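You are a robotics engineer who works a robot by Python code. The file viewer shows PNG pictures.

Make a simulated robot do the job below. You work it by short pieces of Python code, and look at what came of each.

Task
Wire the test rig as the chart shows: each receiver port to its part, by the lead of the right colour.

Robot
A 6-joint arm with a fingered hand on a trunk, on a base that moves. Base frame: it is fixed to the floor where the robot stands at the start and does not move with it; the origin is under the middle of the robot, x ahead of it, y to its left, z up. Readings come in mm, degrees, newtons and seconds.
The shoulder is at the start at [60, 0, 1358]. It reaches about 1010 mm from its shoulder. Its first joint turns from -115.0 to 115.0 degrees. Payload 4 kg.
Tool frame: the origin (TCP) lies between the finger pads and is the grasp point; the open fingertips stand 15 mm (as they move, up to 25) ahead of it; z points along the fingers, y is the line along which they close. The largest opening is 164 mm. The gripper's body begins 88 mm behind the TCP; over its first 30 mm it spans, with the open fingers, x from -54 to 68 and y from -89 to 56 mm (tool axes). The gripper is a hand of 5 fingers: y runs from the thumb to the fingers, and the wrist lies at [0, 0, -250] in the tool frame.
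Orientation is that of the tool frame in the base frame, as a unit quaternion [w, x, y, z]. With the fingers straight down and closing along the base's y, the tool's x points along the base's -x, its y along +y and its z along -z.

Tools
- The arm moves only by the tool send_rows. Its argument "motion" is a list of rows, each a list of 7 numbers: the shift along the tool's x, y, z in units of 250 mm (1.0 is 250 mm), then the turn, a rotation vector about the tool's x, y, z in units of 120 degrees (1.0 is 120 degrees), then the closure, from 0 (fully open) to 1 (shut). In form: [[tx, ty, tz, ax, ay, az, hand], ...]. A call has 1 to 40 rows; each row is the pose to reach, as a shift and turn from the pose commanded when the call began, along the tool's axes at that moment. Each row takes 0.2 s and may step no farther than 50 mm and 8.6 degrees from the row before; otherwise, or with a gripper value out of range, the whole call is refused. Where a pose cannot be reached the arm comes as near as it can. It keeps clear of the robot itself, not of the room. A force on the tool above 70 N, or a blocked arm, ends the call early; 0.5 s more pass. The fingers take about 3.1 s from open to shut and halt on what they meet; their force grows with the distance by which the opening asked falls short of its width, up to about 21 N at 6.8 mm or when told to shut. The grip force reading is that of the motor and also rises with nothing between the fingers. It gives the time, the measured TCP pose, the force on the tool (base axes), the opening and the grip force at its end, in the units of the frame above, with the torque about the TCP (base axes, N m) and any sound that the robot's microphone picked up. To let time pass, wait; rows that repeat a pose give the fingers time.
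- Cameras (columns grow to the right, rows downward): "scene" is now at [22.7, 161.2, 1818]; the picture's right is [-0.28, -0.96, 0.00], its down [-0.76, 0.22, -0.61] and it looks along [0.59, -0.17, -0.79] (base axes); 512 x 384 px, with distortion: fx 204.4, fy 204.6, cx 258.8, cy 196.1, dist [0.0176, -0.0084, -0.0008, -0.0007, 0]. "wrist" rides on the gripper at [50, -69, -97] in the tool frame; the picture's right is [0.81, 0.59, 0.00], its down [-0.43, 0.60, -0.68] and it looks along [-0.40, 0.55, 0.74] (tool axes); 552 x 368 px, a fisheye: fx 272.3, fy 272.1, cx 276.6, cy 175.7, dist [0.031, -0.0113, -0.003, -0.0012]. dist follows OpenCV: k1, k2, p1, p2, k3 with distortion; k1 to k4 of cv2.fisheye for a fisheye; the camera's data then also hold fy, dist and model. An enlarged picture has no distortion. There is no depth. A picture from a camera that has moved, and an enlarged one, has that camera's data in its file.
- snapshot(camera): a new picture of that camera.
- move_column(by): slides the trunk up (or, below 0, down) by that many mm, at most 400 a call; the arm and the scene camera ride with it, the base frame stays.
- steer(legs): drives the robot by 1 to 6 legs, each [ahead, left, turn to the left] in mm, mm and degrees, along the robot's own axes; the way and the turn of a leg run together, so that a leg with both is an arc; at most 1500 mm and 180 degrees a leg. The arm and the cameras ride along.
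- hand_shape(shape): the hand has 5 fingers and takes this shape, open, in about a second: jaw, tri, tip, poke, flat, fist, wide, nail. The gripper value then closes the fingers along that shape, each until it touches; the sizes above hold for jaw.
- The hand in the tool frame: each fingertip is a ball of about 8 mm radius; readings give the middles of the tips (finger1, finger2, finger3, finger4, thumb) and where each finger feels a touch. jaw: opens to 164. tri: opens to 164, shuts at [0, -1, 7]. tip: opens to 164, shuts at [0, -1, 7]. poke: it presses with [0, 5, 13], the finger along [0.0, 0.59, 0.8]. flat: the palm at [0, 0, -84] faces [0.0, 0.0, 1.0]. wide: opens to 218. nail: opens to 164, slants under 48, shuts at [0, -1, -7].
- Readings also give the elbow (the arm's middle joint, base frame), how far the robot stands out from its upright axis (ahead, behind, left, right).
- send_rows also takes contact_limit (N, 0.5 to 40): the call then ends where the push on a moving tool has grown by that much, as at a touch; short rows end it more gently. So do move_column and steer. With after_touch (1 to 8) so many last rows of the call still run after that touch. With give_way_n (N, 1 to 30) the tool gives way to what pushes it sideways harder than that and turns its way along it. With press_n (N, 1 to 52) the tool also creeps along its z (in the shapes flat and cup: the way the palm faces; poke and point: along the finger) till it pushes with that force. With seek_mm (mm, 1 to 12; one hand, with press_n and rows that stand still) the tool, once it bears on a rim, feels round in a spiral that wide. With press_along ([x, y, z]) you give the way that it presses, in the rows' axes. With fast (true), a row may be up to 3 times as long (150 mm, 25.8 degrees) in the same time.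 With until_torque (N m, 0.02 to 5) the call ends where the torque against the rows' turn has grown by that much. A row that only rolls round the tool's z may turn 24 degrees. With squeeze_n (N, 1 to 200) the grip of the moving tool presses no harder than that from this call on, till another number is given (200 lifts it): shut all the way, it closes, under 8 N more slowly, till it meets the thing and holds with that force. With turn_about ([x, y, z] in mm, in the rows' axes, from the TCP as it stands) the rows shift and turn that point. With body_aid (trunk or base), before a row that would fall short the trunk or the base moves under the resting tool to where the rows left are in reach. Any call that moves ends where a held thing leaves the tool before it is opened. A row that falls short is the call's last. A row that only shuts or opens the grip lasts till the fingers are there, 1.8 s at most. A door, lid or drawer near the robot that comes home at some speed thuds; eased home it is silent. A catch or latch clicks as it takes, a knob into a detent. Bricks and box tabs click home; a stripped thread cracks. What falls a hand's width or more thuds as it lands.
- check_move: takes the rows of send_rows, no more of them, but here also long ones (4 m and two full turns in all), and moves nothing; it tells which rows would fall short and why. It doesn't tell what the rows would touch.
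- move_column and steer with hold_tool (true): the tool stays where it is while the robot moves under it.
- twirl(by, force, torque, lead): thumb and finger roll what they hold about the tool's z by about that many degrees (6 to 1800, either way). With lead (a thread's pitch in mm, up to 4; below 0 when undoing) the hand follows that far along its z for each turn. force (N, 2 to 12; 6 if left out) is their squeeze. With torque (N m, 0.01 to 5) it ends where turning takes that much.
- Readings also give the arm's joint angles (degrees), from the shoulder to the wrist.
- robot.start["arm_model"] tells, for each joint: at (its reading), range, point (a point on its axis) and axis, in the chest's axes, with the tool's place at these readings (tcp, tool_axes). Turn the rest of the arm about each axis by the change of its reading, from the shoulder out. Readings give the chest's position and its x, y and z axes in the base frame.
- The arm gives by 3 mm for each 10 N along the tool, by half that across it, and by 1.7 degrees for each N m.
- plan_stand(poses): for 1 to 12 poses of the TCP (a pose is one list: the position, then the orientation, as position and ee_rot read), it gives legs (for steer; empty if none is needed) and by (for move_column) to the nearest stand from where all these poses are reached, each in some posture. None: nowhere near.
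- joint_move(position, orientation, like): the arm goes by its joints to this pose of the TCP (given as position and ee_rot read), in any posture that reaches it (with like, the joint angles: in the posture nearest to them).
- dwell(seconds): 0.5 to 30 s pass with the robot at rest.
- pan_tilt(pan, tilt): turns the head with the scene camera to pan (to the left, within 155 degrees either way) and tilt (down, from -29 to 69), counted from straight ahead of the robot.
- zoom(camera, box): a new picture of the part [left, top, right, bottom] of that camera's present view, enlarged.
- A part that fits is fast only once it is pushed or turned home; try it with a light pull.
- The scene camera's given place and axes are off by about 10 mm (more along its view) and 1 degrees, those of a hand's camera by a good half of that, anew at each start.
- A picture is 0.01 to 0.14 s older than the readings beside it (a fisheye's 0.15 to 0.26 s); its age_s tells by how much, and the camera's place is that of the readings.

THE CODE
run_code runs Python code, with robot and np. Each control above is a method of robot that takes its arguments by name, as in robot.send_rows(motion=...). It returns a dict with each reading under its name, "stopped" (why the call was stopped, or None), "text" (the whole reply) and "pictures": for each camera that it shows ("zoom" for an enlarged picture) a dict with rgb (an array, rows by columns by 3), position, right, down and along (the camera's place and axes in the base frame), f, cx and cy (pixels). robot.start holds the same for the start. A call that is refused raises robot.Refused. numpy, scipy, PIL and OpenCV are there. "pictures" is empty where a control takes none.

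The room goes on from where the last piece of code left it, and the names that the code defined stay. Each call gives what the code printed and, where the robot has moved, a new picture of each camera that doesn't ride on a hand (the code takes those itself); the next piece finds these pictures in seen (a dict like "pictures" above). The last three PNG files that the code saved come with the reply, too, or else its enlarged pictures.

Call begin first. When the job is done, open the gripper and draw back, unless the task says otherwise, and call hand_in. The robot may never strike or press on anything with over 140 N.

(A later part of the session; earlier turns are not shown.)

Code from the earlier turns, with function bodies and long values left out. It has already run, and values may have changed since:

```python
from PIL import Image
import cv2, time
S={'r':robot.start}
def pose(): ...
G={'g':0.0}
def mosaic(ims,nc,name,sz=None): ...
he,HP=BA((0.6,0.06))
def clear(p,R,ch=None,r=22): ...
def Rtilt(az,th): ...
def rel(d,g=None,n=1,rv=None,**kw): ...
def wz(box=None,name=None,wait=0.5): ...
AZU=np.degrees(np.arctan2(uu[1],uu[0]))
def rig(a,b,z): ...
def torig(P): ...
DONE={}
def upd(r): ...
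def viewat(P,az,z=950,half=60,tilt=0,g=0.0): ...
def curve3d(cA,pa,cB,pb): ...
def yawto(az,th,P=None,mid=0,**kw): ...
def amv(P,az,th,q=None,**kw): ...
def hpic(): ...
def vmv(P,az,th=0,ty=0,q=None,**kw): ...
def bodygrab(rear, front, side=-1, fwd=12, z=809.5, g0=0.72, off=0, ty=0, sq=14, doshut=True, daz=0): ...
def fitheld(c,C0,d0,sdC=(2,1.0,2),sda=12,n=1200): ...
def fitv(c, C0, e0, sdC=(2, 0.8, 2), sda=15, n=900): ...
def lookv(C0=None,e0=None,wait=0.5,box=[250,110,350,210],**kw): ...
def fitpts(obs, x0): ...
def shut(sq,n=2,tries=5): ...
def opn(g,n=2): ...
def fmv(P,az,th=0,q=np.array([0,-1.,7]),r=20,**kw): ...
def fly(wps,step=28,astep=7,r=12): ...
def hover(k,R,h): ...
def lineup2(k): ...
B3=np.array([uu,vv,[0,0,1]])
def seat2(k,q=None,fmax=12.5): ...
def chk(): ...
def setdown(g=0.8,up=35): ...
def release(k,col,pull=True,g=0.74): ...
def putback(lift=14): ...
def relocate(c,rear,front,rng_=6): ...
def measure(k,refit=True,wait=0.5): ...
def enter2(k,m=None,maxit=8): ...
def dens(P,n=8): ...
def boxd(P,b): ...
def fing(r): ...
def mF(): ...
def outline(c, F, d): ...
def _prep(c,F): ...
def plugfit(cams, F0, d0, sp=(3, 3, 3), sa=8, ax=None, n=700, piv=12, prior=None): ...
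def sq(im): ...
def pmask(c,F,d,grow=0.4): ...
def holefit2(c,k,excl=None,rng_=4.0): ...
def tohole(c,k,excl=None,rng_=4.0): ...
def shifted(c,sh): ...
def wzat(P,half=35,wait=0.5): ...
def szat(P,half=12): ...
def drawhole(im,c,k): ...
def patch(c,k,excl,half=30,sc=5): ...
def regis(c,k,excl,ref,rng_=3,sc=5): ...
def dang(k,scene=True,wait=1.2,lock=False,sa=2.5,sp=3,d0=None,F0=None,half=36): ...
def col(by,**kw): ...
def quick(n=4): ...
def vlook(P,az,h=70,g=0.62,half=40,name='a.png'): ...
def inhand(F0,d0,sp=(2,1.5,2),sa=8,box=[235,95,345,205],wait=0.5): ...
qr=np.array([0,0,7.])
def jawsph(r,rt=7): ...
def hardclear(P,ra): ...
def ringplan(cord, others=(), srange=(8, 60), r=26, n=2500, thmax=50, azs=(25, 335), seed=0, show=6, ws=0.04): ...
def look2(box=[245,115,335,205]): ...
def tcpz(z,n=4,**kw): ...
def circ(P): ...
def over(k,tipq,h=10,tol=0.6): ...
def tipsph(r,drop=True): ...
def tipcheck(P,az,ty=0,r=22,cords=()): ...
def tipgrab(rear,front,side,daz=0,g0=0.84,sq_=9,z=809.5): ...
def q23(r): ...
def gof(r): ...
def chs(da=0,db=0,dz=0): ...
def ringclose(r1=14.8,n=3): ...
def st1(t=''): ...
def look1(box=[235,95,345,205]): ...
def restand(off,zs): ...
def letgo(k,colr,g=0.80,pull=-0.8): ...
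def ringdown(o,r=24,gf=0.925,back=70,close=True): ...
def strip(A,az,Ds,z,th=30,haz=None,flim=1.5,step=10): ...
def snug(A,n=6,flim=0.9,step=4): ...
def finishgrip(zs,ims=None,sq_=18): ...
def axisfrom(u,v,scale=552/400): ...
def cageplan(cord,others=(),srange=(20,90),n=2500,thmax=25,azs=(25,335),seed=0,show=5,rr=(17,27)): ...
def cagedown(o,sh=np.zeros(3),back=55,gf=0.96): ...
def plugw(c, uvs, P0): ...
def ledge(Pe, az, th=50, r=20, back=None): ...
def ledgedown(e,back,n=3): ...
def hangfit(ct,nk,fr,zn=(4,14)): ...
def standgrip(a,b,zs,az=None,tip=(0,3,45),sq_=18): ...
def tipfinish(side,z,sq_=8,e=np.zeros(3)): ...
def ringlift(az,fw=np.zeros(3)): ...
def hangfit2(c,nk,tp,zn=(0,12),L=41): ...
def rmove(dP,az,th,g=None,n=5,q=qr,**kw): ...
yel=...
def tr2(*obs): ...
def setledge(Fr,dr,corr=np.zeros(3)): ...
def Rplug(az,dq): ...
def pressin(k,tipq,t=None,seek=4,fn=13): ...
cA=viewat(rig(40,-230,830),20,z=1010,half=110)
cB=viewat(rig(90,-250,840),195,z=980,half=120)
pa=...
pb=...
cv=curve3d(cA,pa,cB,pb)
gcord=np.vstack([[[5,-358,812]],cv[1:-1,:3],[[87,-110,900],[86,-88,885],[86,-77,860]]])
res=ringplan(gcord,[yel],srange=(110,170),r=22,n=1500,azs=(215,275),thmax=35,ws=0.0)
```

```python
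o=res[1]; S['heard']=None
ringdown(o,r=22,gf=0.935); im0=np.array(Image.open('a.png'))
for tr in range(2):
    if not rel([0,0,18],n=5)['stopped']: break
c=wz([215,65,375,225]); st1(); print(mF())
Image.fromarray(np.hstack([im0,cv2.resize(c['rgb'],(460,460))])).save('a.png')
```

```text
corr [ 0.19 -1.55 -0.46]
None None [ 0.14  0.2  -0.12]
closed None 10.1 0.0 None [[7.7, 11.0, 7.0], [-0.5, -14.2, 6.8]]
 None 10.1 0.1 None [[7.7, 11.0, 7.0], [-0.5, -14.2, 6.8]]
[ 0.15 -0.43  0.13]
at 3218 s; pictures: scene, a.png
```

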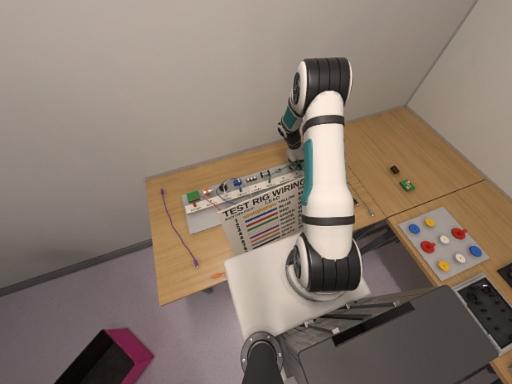

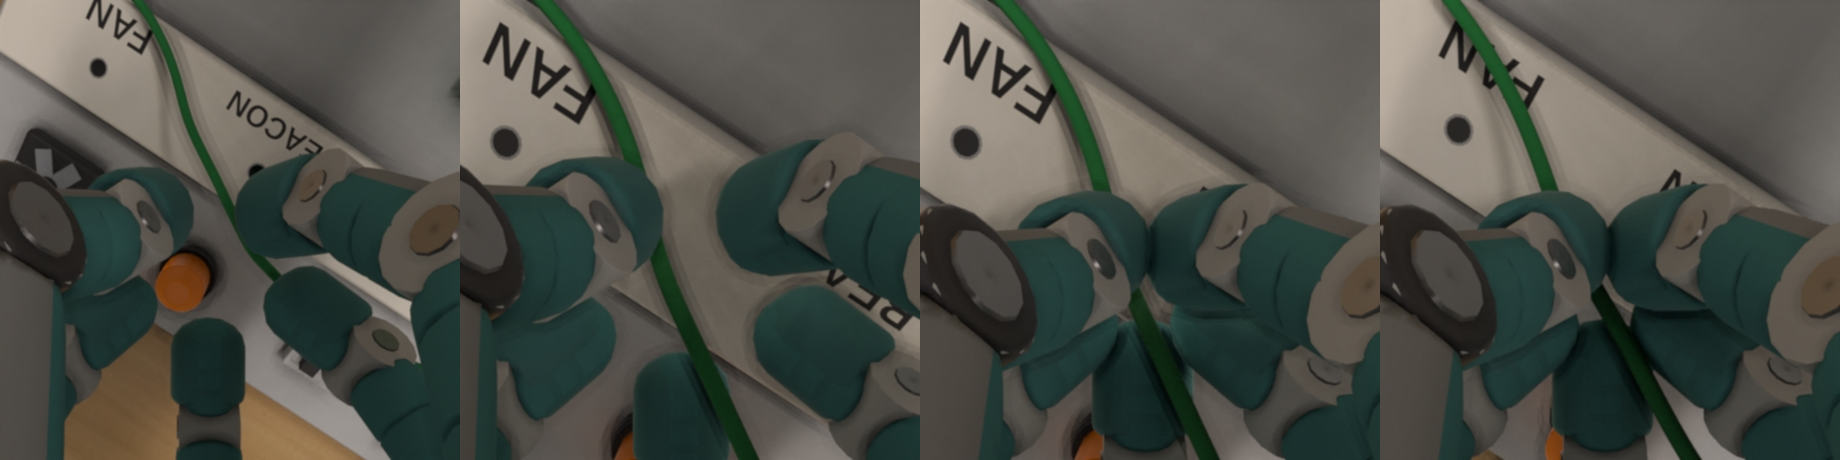

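```python
A=HP['WINCH']+[0,0,33]; S['heard']=None
strip(A,262,[220,270,310,345,365],890,th=38,haz=258)
```

```text
219 [ 0.01 -0.01 -0.09] 10.1 0.0 None
272 [ 0.54  0.69 -0.58] 10.2 0.1 None
308 [-0.04  0.17  0.13] 9.8 0.0 None
347 [ 0.04 -0.44 -0.01] 9.5 0.0 None
367 [-0.05  0.05 -0.19] 9.5 0.1 None
at 3228 s; pictures: scene, a.png
```

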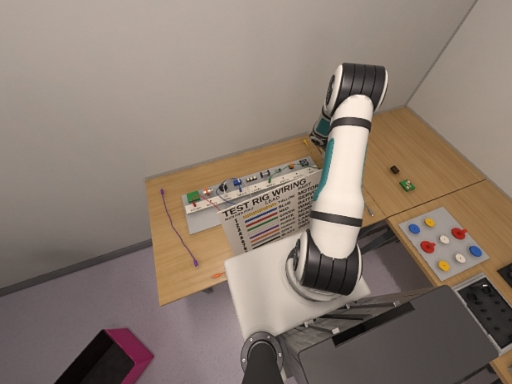

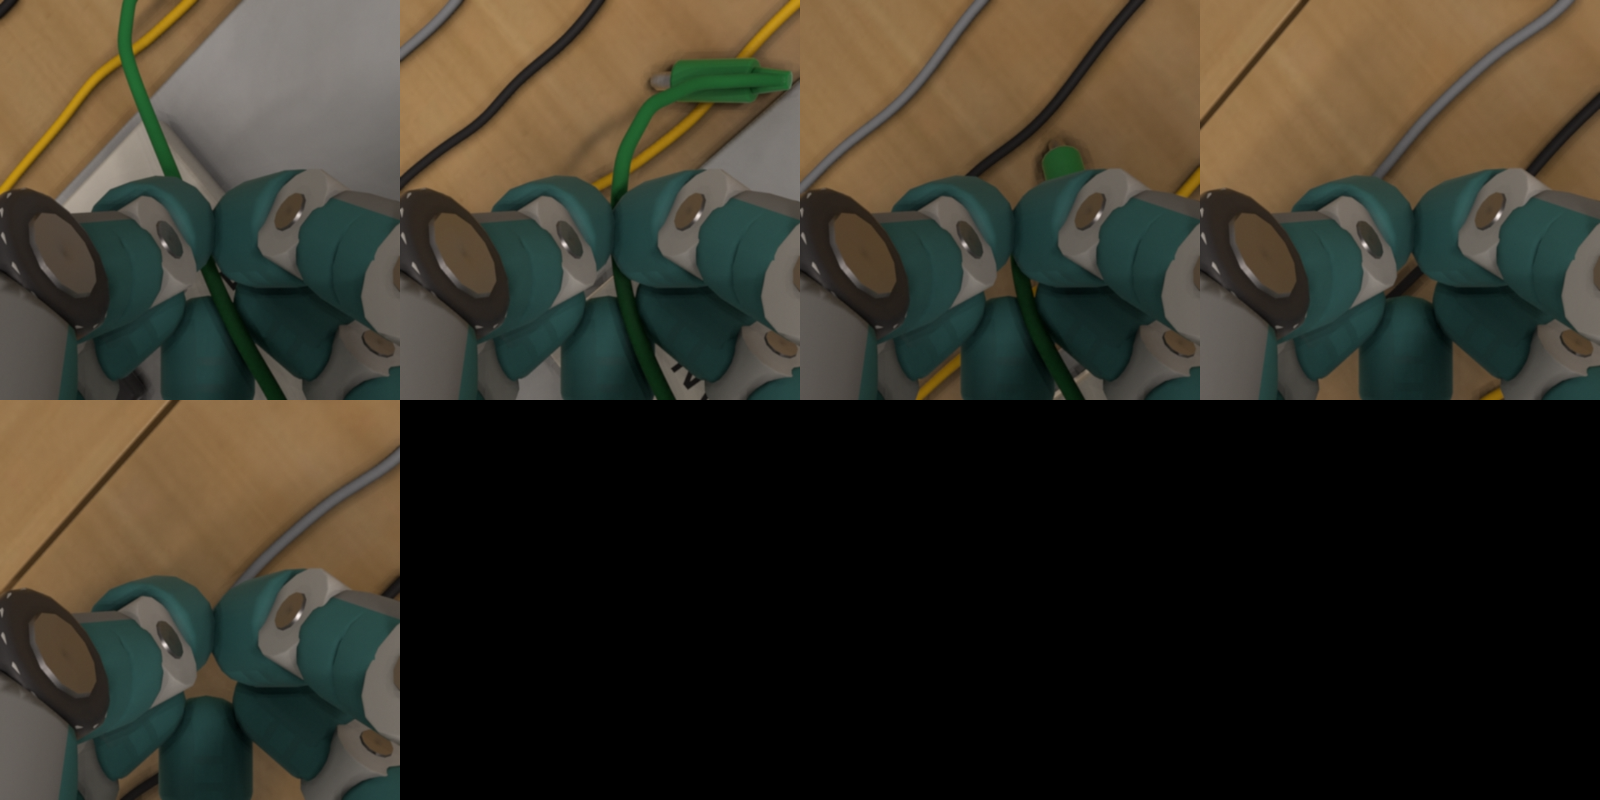

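```python
print(np.linalg.norm(np.diff(gcord,axis=0),axis=1).sum())
vmv(rig(60,-400,990),258,0,0,qr); opn(0.0)
cB=viewat(rig(90,-270,840),200,z=990,half=135); s_=szat(rig(70,-200,840),50)
Image.fromarray(cB['rgb']).save('a.png')
```

```text
363.0687552235351
at 3236 s; pictures: scene, b.png, a.png
```

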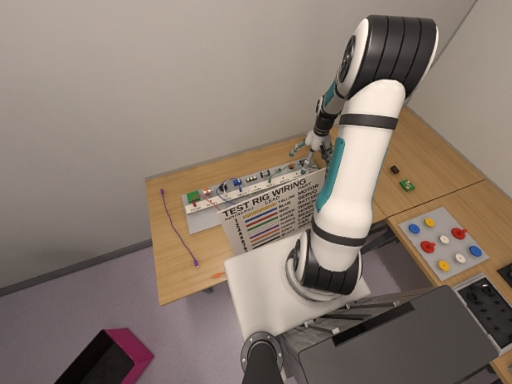

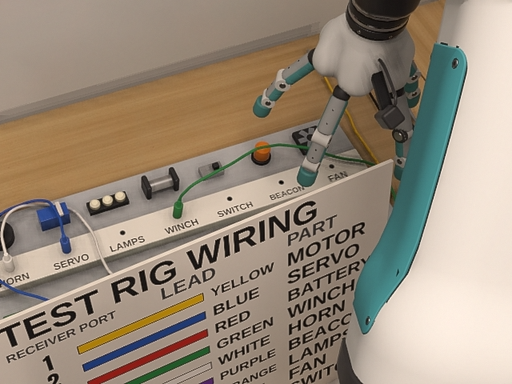

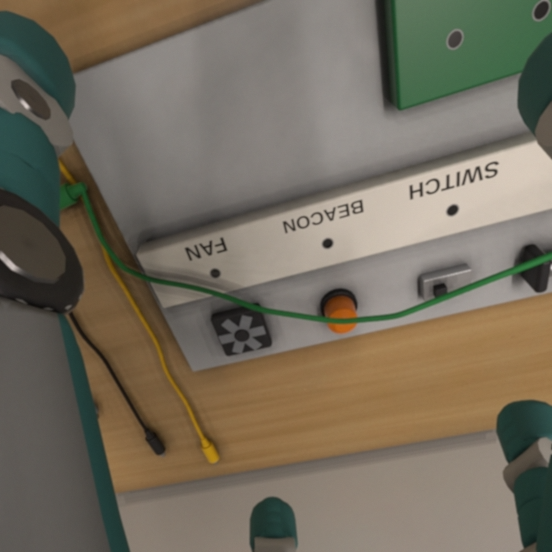

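```python
yawto(20,0,rig(110,-280,1000)); cA=viewat(rig(70,-290,835),20,z=990,half=120)
print(torig(cA['position']),torig(cB['position']))
mosaic([cA['rgb'],cB['rgb']],2,'a.png')
```

```text
[ 209.83 -321.39 1088.58] [ -47.16 -238.93 1087.75]
at 3245 s; pictures: scene, a.png
```

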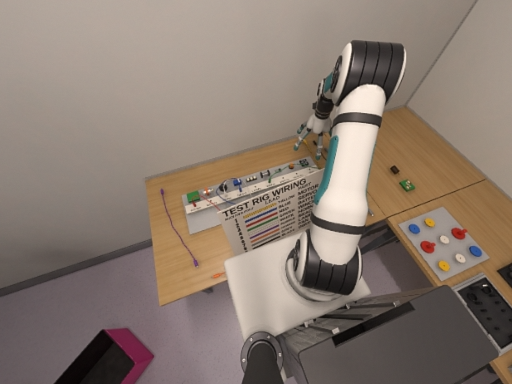

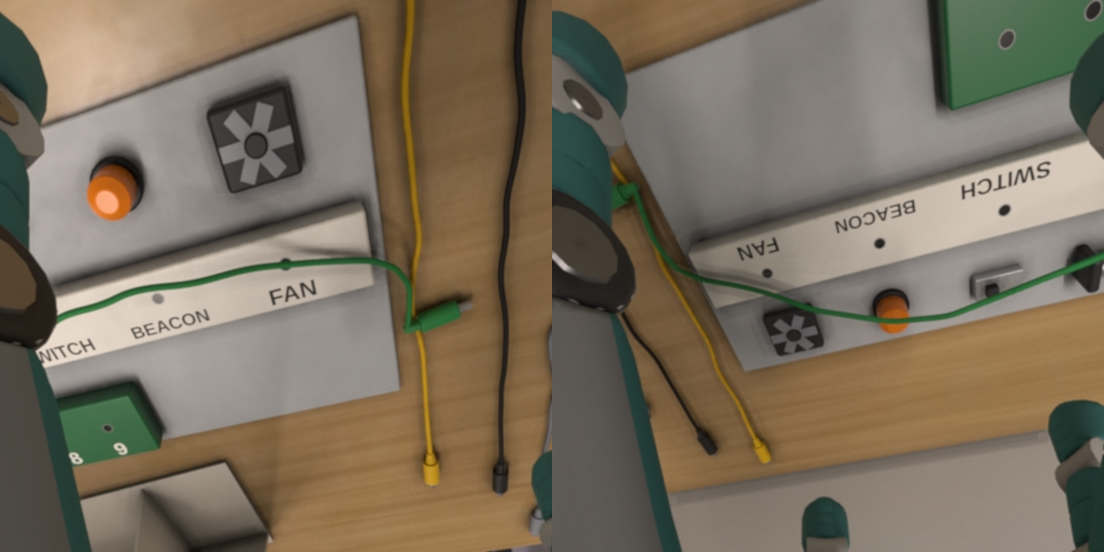

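```python
pa=[(409,325),(410,300),(406,278),(392,266),(372,261),(340,261),(300,264),(260,268),(225,277),(190,284),(150,287),(130,292),(105,303),(75,314),(58,320)]
pb=[(82,190),(90,215),(102,243),(115,263),(135,276),(170,282),(205,290),(240,303),(280,314),(320,319),(360,320),(398,316),(440,299),(490,280),(552,257)]
cv=curve3d(cA,pa,cB,pb); print(cv.round(1))
gcord=np.vstack([cv[:-1,:3],[[95,-150,893],[88,-110,890],[86,-88,878],[86,-77,860]]]); print(np.linalg.norm(np.diff(gcord,axis=0),axis=1).sum())
res=ringplan(gcord,[yel],srange=(95,170),r=22,n=1500,azs=(225,290),thmax=42,ws=0.0)
```

```text
[[  17.2 -369.8  808.7    0.3]
 [  38.4 -371.1  814.1    0. ]
 [  57.2 -368.7  820.2    0. ]
 [  69.1 -361.2  824.6    0. ]
 [  76.3 -350.7  827.     0.2]
 [  82.8 -333.7  830.4    0.1]
 [  90.5 -312.8  837.4    0. ]
 [  98.7 -293.2  847.3    0.1]
 [ 103.3 -276.5  856.8    0.2]
 [ 107.7 -260.3  863.8    0.1]
 [ 113.3 -242.1  867.5    0. ]
 [ 114.6 -232.6  869.9    0.1]
 [ 114.7 -220.8  874.9    0.1]
 [ 114.8 -205.7  878.     0. ]
 [ 114.5 -196.7  879.     0. ]]
378.1935375313207
score s az th ty | angle cord hard other | point | m chart
[[   3.4  149.   259.3   28.3    6.1   33.6    4.    14.    88.9  102.  -281.1  854.2   36.   151. ]
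 [   3.4  146.7  248.2   25.9   -7.2   35.2    3.9   10.8   86.8  101.4 -283.1  853.1   47.5  129. ]
 [   3.3  151.2  263.9   27.6   12.6   34.7    3.9   14.9   90.6  102.5 -279.3  855.2   30.2  159. ]
 [   3.2  132.7  264.7   30.7   11.    31.4    3.9    6.5   73.9   98.  -295.   846.4   32.6  148. ]
 [   3.1  155.3  267.1   27.9   17.    35.5    3.9   13.1   94.5  103.4 -275.8  857.1   25.7  164. ]
 [   3.1  144.3  240.3   30.4  -15.8   29.4    3.8    6.8   87.   100.9 -285.1  851.9   45.7  120. ]]
at 3245 s; pictures: none, as the robot has not moved
```

```python
o=res[0]; S['heard']=None
ringdown(o,r=22,gf=0.955); im0=np.array(Image.open('a.png')); Image.fromarray(im0).save('b.png')
for tr in range(2):
    if not rel([0,0,25],n=5)['stopped']: break
st1(); strip(A,262,[250,285,305,320],925,th=38,haz=258,step=8)
```

```text
corr [ 1.03  0.04 -0.92]
None None [-0.35 -0.02  0.04]
closed None 6.5 0.1 None [[6.6, 9.9, 6.7], [0.0, -11.6, 6.9]]
 None 6.7 0.0 None [[6.6, 9.9, 6.7], [0.0, -11.6, 6.9]]
249 [ 0.65  0.93 -0.11] 6.9 0.0 None
286 [ 0.43  4.26 -1.25] 6.8 0.0 None
at 3274 s; pictures: scene, b.png, a.png
```

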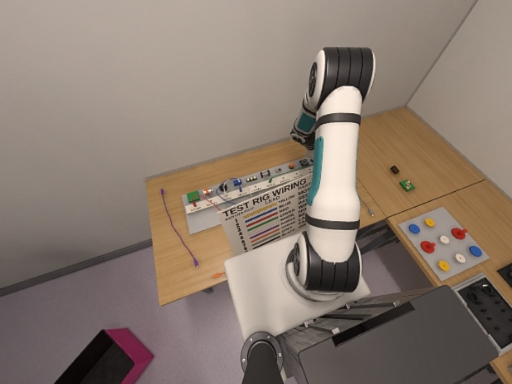

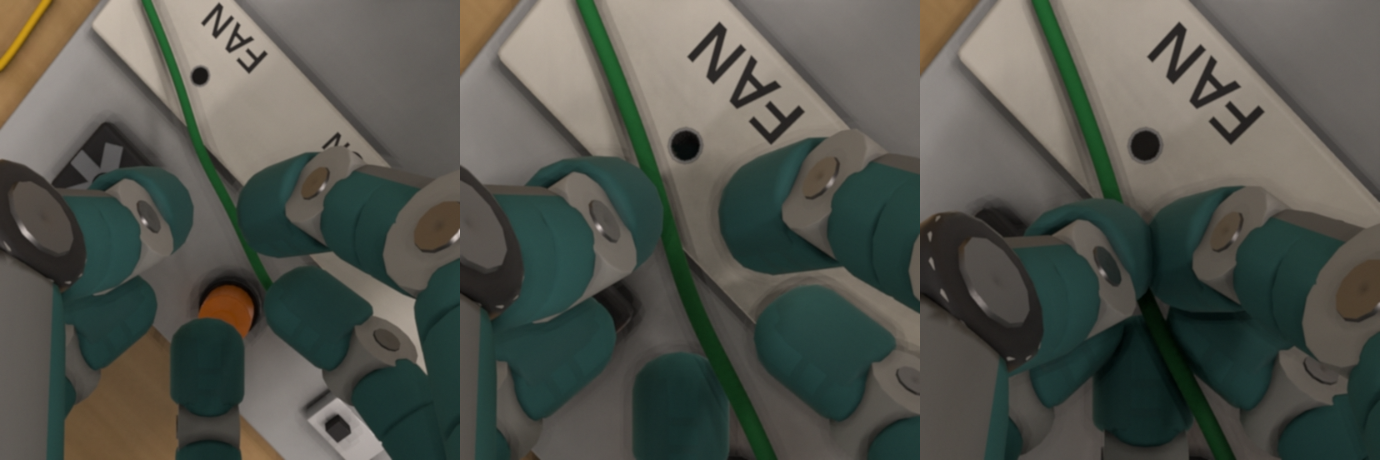

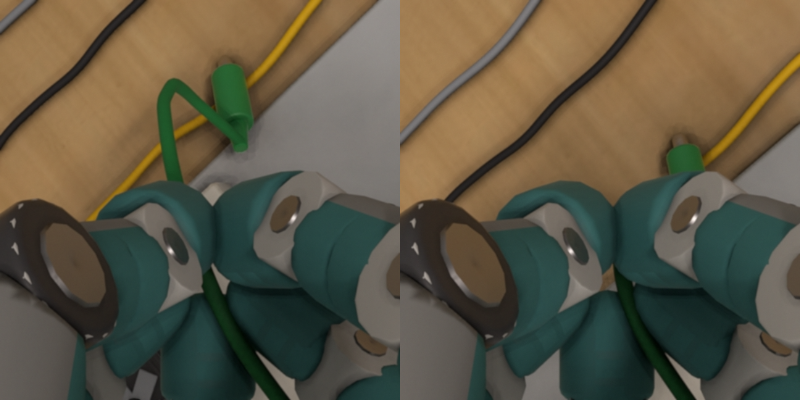

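```python
P=pose()[0]+pose()[1]@qr; u=(P-A)/np.linalg.norm(P-A); rel(-u*22,n=3); print(mF(),S['heard'])
for z in (900,875): 
    R=Rtilt(AZU+260,57); print(clear(rig(48,-340,z)-R@qr,R,r=13))
strip(A,262,[262],895,th=50,haz=260,step=8); strip(A,262,[268,280,292],872,th=57,haz=260,step=5)
```

```text
[ 0.38 -0.17  0.  ] None
{'q': array([ 15.,  58., 102., -82.,  57., -25.]), 'm': 23.5, 'chart': 103.0, 'wall': 222.0, 'table': 83.2}
{'q': array([ 15.,  61.,  99., -83.,  57., -23.]), 'm': 23.7, 'chart': 97.0, 'wall': 222.0, 'table': 58.2}
262 [-0.11  0.02  0.49] 6.6 0.0 None
267 [0.08 0.46 0.39] 7.0 0.0 None
278 [-0.41  0.37  0.  ] 6.5 0.0 None
293 [0.23 0.26 0.03] 6.5 0.0 None
at 3283 s; pictures: scene, a.png
```

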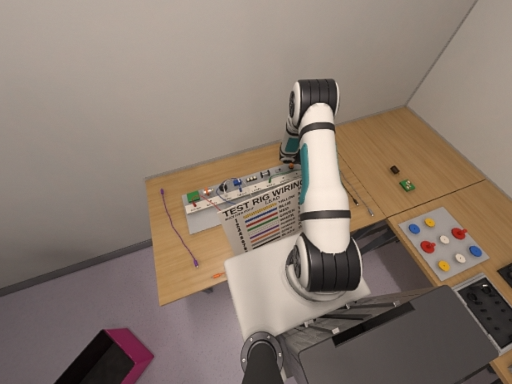

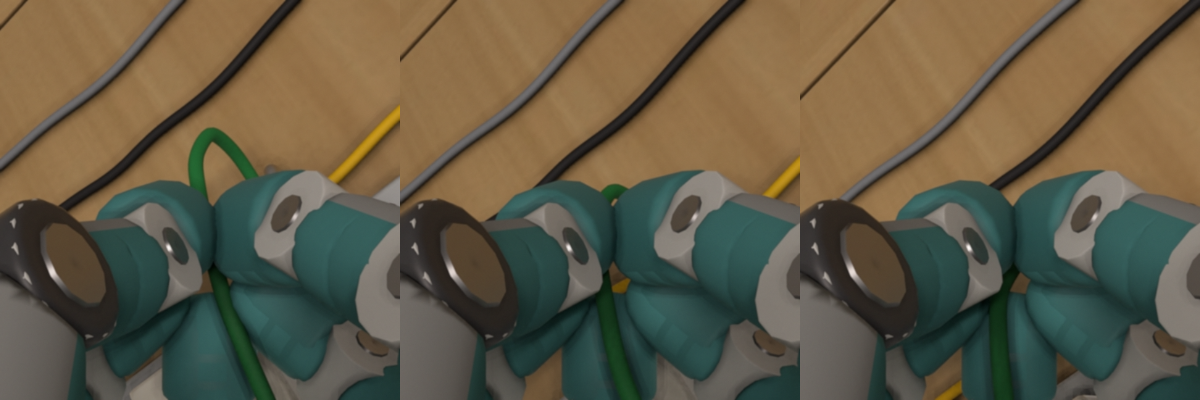

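```python
strip(A,262,[302,312,322,332,342,352,360,366],872,th=57,haz=260,step=4)
```

```text
302 [0.15 0.07 0.45] 6.5 0.0 None
312 [-0.1   0.51 -0.19] 6.6 0.0 None
323 [ 0.01  0.98 -0.03] 6.8 0.1 None
331 [0.02 2.01 0.16] 6.5 0.0 None
at 3290 s; pictures: scene, a.png
```

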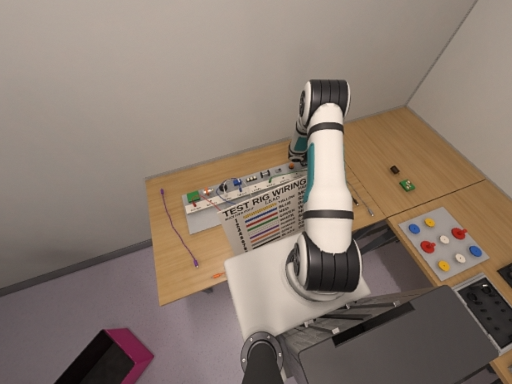

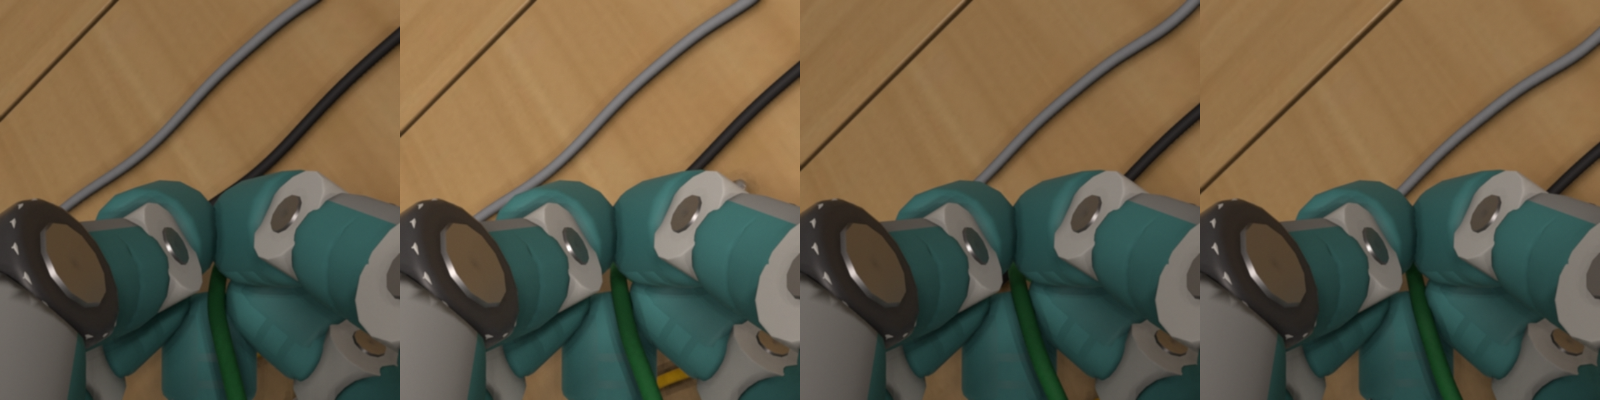

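```python
P=pose()[0]+pose()[1]@qr; u=(P-A)/np.linalg.norm(P-A); c0=wz([190,30,430,270]); rel(-u*12,n=3); print(mF(),torig(P))
vmv(P-u*14+[0,0,30],260,30,0,qr,astep=4); c1=wz([190,30,430,270],wait=1); print(mF())
mosaic([c0['rgb'],c1['rgb']],2,'a.png'); s_=szat(P,25)
```

```text
[-0.16 -0.02  0.17] [  38.67 -403.63  872.78]
[ 0.12  0.39 -0.07]
at 3295 s; pictures: scene, a.png, b.png
```

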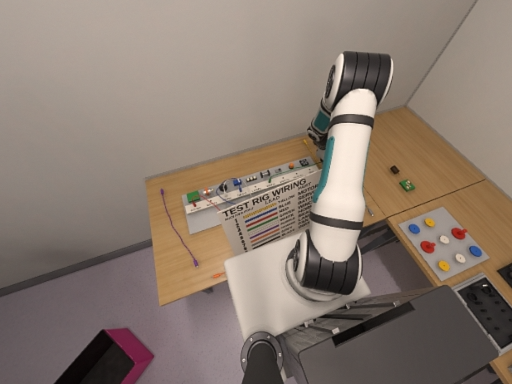

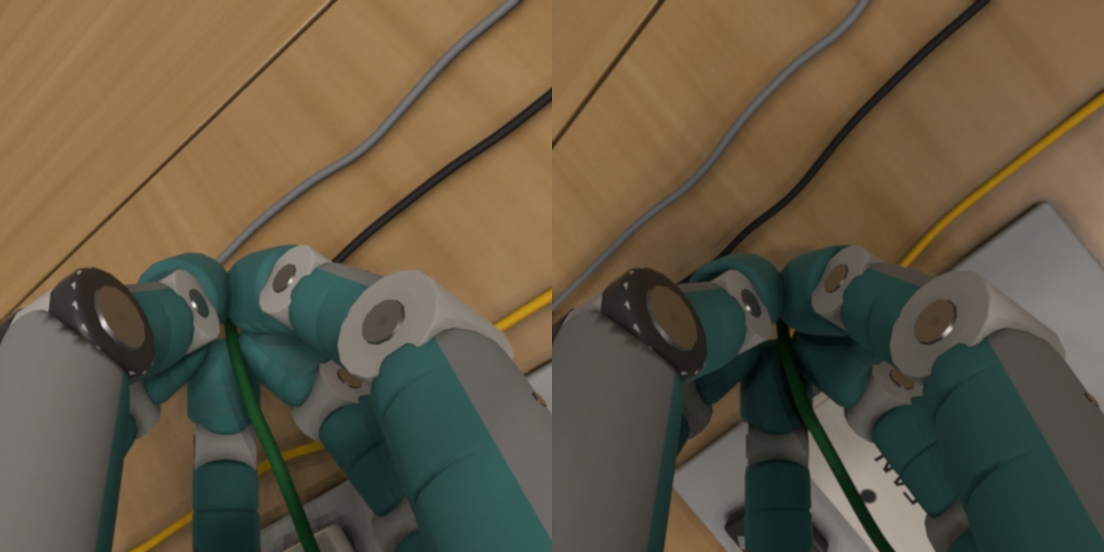

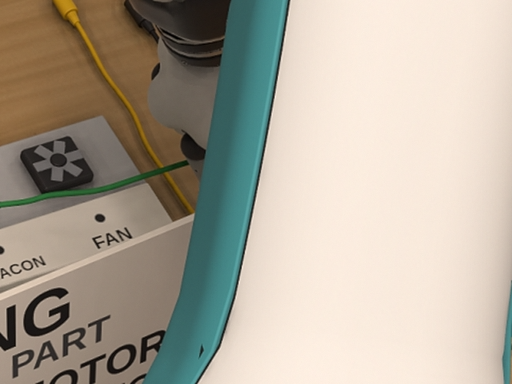

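```python
vmv(rig(70,-372,925),262,0,0,qr,astep=4); c1=wz([190,30,430,270],wait=1); print(mF())
Image.fromarray(c1['rgb']).save('a.png'); s_=szat(rig(70,-372,890),18)
```

```text
[-0.18  0.05 -0.12]
at 3298 s; pictures: scene, a.png, b.png
```

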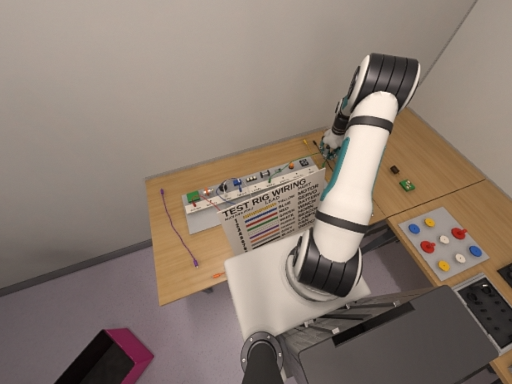

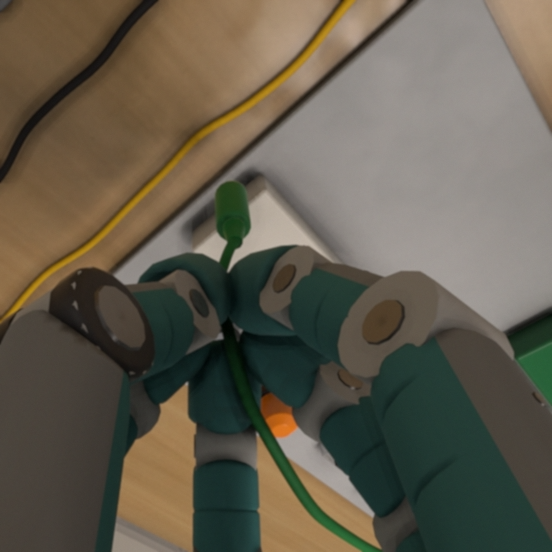

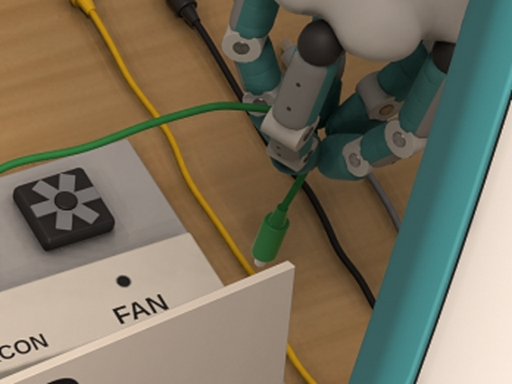

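```python
def Dnow(A): return np.linalg.norm(pose()[0]+pose()[1]@qr-A)
def at(A,az,D,z):
    a0,b0,_=torig(A); hd=np.sqrt(D*D-(z-A[2])**2); return rig(a0+hd*np.cos(np.radians(az)),b0+hd*np.sin(np.radians(az)),z)
def ten(A):
    P=pose()[0]+pose()[1]@qr; u=(P-A)/np.linalg.norm(P-A); return -(B3@u)@mF()
ims=[]; D=318
vmv(at(A,264,D,905),262,30,0,qr,step=8,astep=4); vmv(at(A,264,D,897),262,45,0,qr,step=8,astep=4)
for i in range(8):
    D+=5; th=(45,60,45,35)[i%4]; vmv(at(A,264,D,895),262,th,0,qr,step=3,astep=4); T=ten(A); print(round(Dnow(A)),th,round(T,2),S['r']['finger_gap'],S['heard']); ims.append(wz([215,65,365,215],wait=0)['rgb'])
    if T>3.3 or S['heard']: break
mosaic(ims,4,'a.png',(400,400))
```

```text
324 45 0.19 6.9 None
327 60 1.06 6.9 None
333 45 1.26 6.6 None
337 35 2.22 6.2 None
343 45 3.59 6.6 None
at 3310 s; pictures: scene, a.png
```

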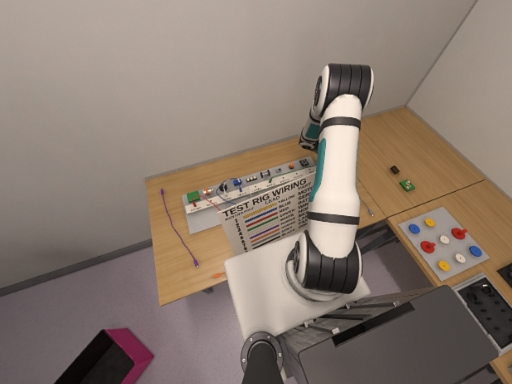

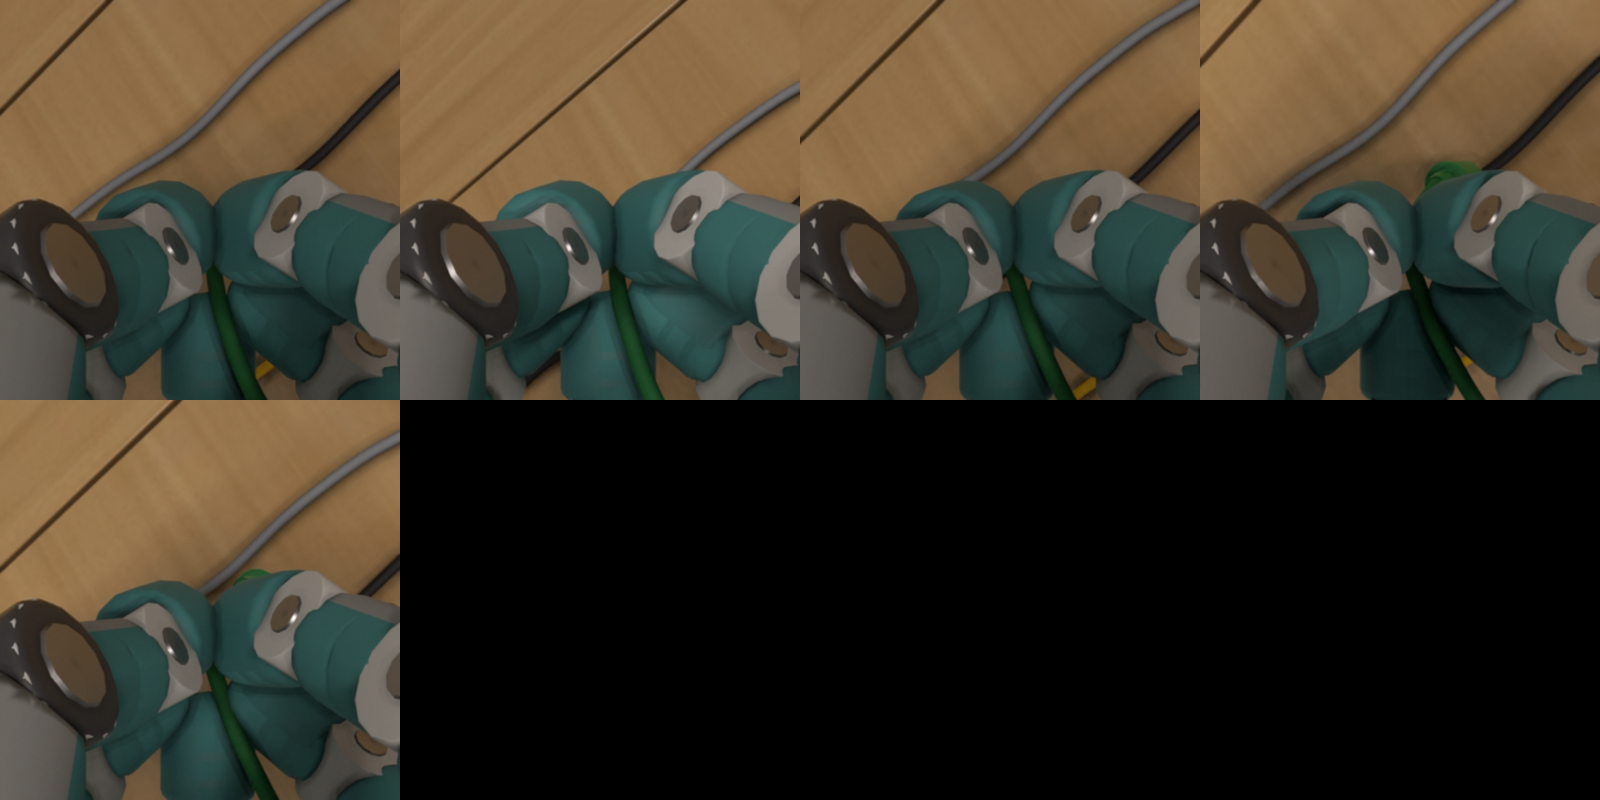

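```python
ims=[]
vmv(at(A,264,333,893),262,45,0,qr,step=4,astep=4); vmv(at(A,264,325,880),262,50,0,qr,step=4,astep=4); ims.append(wz([200,40,420,260])['rgb'])
vmv(at(A,264,300,862),262,55,0,qr,step=4,astep=4); ims.append(wz([200,40,420,260])['rgb'])
vmv(at(A,264,278,850),262,58,0,qr,step=4,astep=4); ims.append(wz([200,40,420,260])['rgb']); print(mF(),torig(pose()[0]))
mosaic(ims,3,'a.png',(460,460))
```

```text
[-0.02 -0.35  0.27] [  60.05 -345.78  855.6 ]
at 3318 s; pictures: scene, a.png
```

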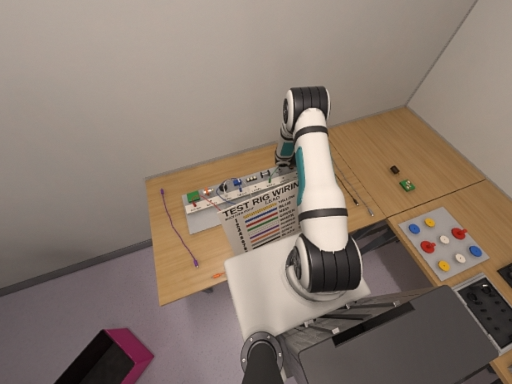

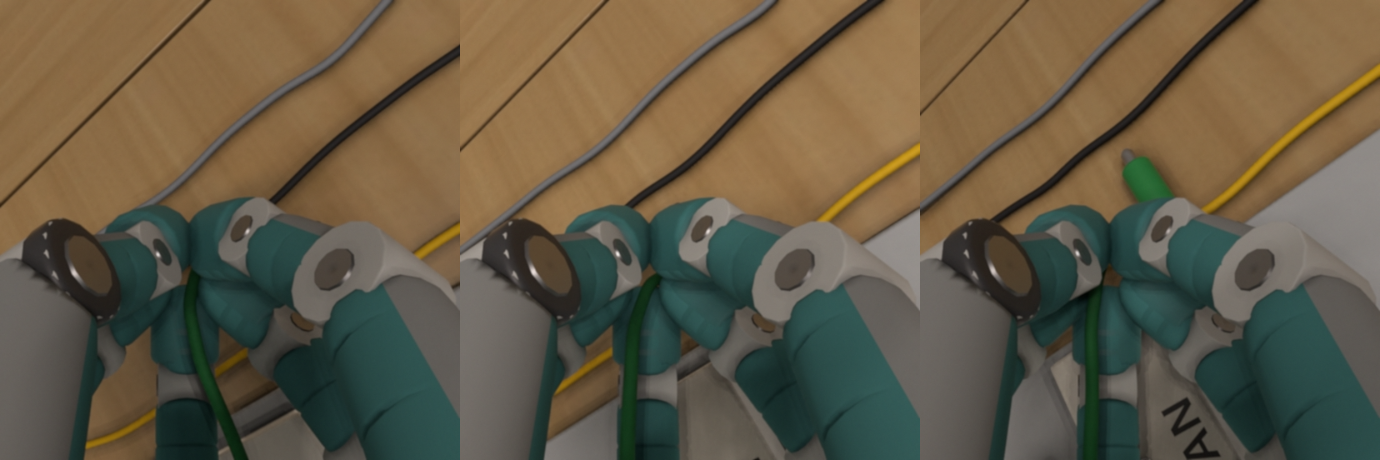

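```python
ims=[]
for D,z in [(295,847),(312,845),(328,840),(340,836),(350,834),(360,833),(368,833),(375,833)]:
    vmv(at(A,264,D,z),262,56,0,qr,step=4,astep=4); T=ten(A); print(round(Dnow(A)),round(T,2),mF(),S['r']['finger_gap'],S['r'].get('touch'),S['heard']); ims.append(wz([215,65,365,215],wait=0)['rgb'])
    if T>2.6 or S['heard'] or S['r'].get('touch'): break
mosaic(ims,4,'a.png',(400,400))
```

```text
295 -0.13 [ 0.29 -0.17  0.15] 7.8 None None
312 0.44 [-0.2   0.47 -0.11] 7.1 None None
329 0.35 [ 0.1   0.35 -0.02] 6.9 None None
340 1.0 [-0.14  1.    0.37] 6.7 None None
349 1.21 [0.17 1.19 0.15] 6.9 None None
360 2.15 [0.5  2.1  0.17] 7.0 None None
368 1.5 [0.04 1.49 0.22] 6.7 None None
378 0.28 [ 0.14  0.29 -0.22] 7.2 None None
at 3333 s; pictures: scene, a.png
```

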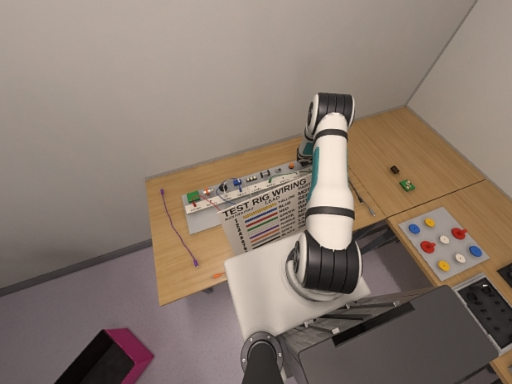

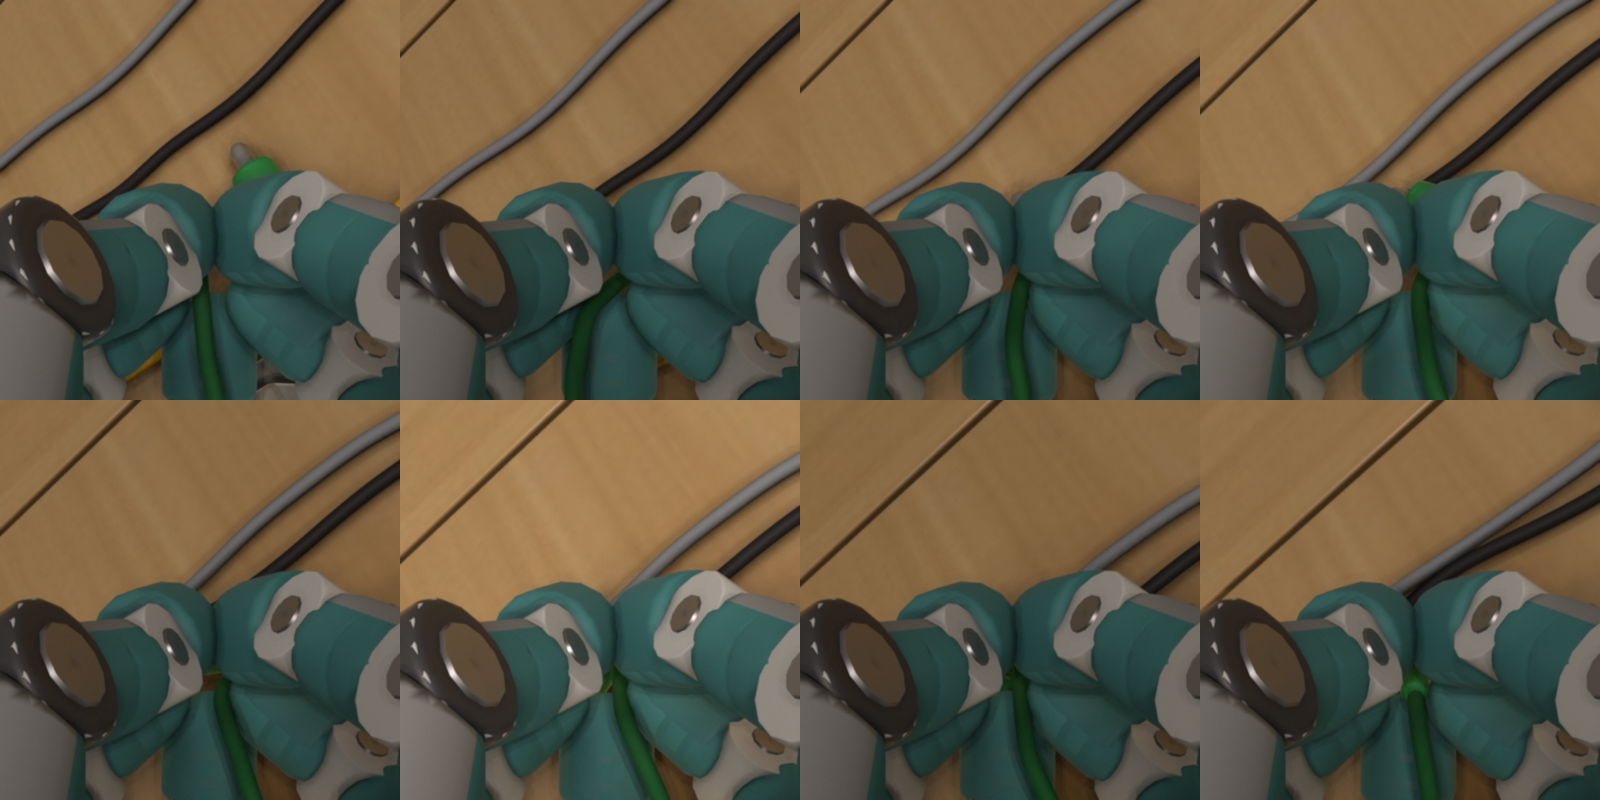

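```python
ims=[]
for D,z in [(380,840),(380,860),(380,885)]:
    vmv(at(A,264,D,z),262,52,0,qr,step=5,astep=4); T=ten(A); print(round(Dnow(A)),round(T,2),S['r']['finger_gap'],S['r'].get('touch'),S['heard']); ims.append(wz([215,65,365,215],wait=0)['rgb'])
    if T>2.6: break
ims+=snug(A,n=3,flim=1.2,step=3); mosaic(ims,3,'a.png',(400,400))
```

```text
379 0.38 6.7 None None
378 0.35 6.7 None None
380 0.46 6.8 [None, [4.4, 3.5, 8.5], None, None, None] None
384 tension 1.05 6.7 0.1 None
387 tension 0.95 6.5 0.2 [None, [3.4, 4.5, 6.2], [-5.2, 3.4, 6.9], None, None]
389 tension 1.69 6.9 0.1 [None, [3.0, 4.2, 7.3], [-4.0, 4.9, 7.8], None, None]
at 3343 s; pictures: scene, a.png
```

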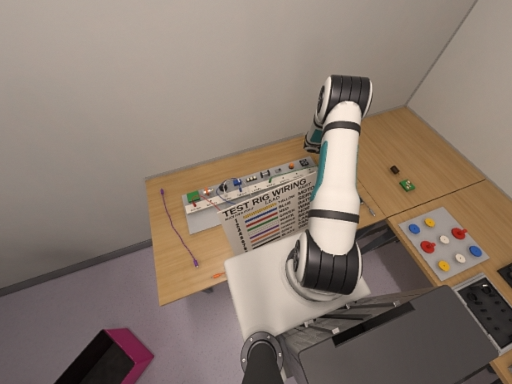

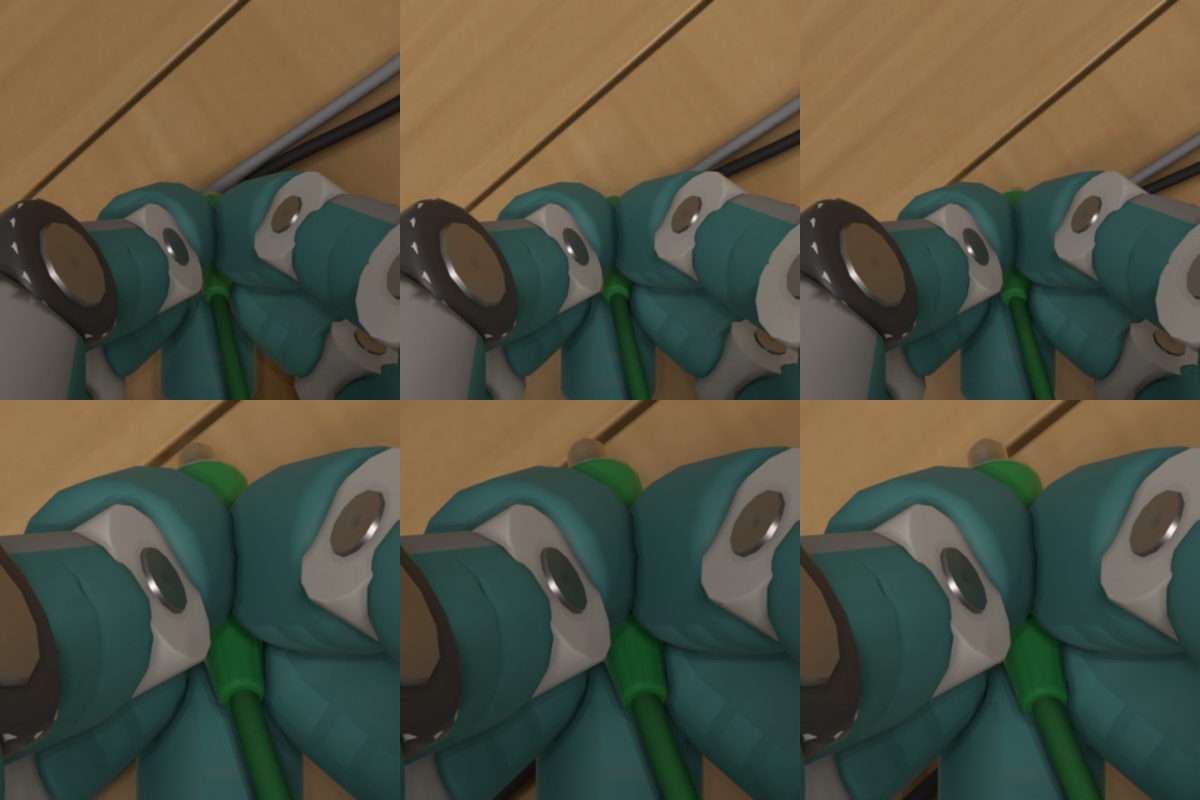

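```python
vmv(at(A,264,362,885),262,35,0,qr,step=6,astep=4); vmv(at(A,264,345,880),262,15,0,qr,step=6,astep=4); vmv(at(A,264,338,872),262,0,0,qr,step=6,astep=4)
c=wz([235,95,345,205],wait=1); Image.fromarray(c['rgb']).save('a.png'); print(torig(pose()[0])); s_=szat(pose()[0]+[0,0,-25],12)
```

```text
[  51.84 -412.93  879.  ]
at 3348 s; pictures: scene, a.png, b.png
```

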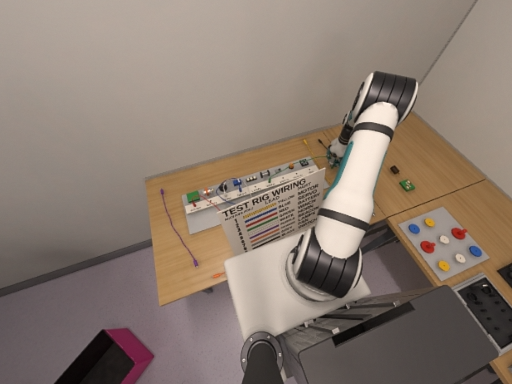

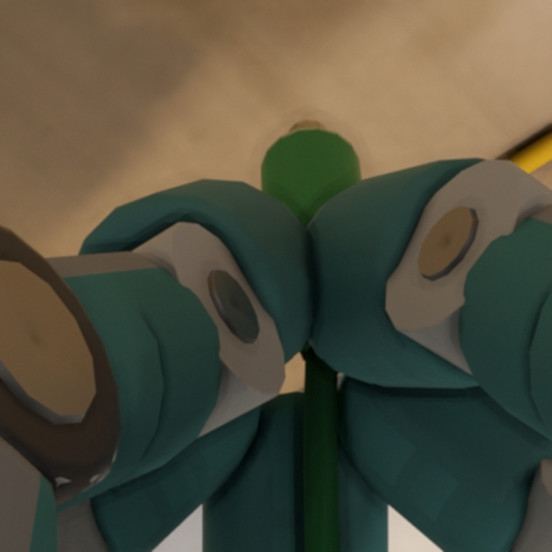

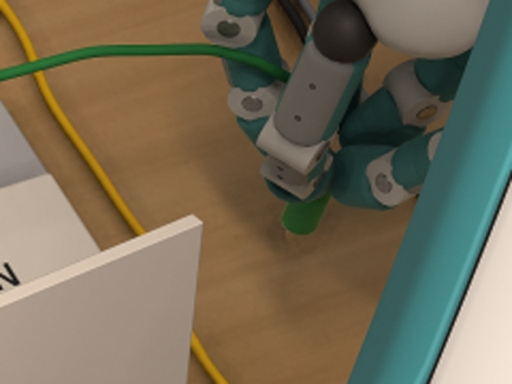

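```python
o_=hangfit2(c,(316,350),(308,135),zn=(8,14),L=40)
print(tr2((c,308,135),(s_,292,232)), torig(pose()[0]))
```

```text
neck [ 2.6 -0.7  8. ] tip [ 4.7 -1.8 47.9] d [ 0.05 -0.03  1.  ] | world tip [  47.  -413.   830.9] dir [-0.05 -0.02 -1.  ]
neck [ 1.8  0.7 10. ] tip [ 4.1 -0.8 49.9] d [ 0.06 -0.04  1.  ] | world tip [  47.7 -412.1  829. ] dir [-0.06 -0.03 -1.  ]
neck [ 1.   2.2 12. ] tip [ 3.5  0.2 51.9] d [ 0.06 -0.05  1.  ] | world tip [  48.4 -411.1  827. ] dir [-0.07 -0.04 -1.  ]
neck [ 0.2  3.6 14. ] tip [ 3.   1.3 53.8] d [ 0.07 -0.06  1.  ] | world tip [  49.1 -410.2  825. ] dir [-0.08 -0.05 -1.  ]
(array([  47.9, -411.9,  828.8]), array([0.2, 0.2])) [  51.84 -412.93  879.  ]
at 3348 s; pictures: none, as the robot has not moved
```

```python
def stand2(zs,tip,g=0.915):
    ims=[]; R=pose()[1]; tip=np.array(tip,float); off=R@np.r_[tip[:2],0]
    tcpz(zs+tip[2]+5,5); upd(robot.dwell(seconds=1.0)); tcpz(zs+tip[2]-3,5); ims.append(wz([245,115,335,205])['rgb'])
    rel(off*0.8+[0,0,-max(0.5,min(4,tip[2]-3-44))],n=5); ims.append(wz([245,115,335,205])['rgb']); print(pose()[0][2]-zs,mF(),S['r'].get('touch'))
    if G['g']-g>0.02: upd(robot.send_rows(motion=[[0,0,0,0,0,0,g]]*2,squeeze_n=3)); G['g']=g
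    finishgrip(zs,ims,18)
stand2(803,(4,-1,51.5))
```

```text
45.700000000000045 [-0.29 -0.09 -0.04] None
False 32.5 [-0.41 -0.09 -0.06] None
shut gap 8.4 ff 17.7 f2 [6.9 8.7 5.8] f3 [-6.6  8.5  7.3]
[[6.2, -1.5, 5.5], [3.6, 5.0, 5.7], [-3.6, 5.4, 7.3], [-6.0, -1.9, 6.7], [-0.2, -6.2, 5.4]] [0.34 0.13 0.2 ]
held None 8.4 18.2 [[6.0, -1.7, 6.4], [3.1, 4.9, 5.8], [-4.1, 6.0, 7.0], [-6.2, -2.0, 5.8], [0.4, -6.5, 6.8]] [[6.9, 8.7, 5.8], [-0.3, -11.1, 5.8]]
at 3360 s; pictures: scene, a.png
```

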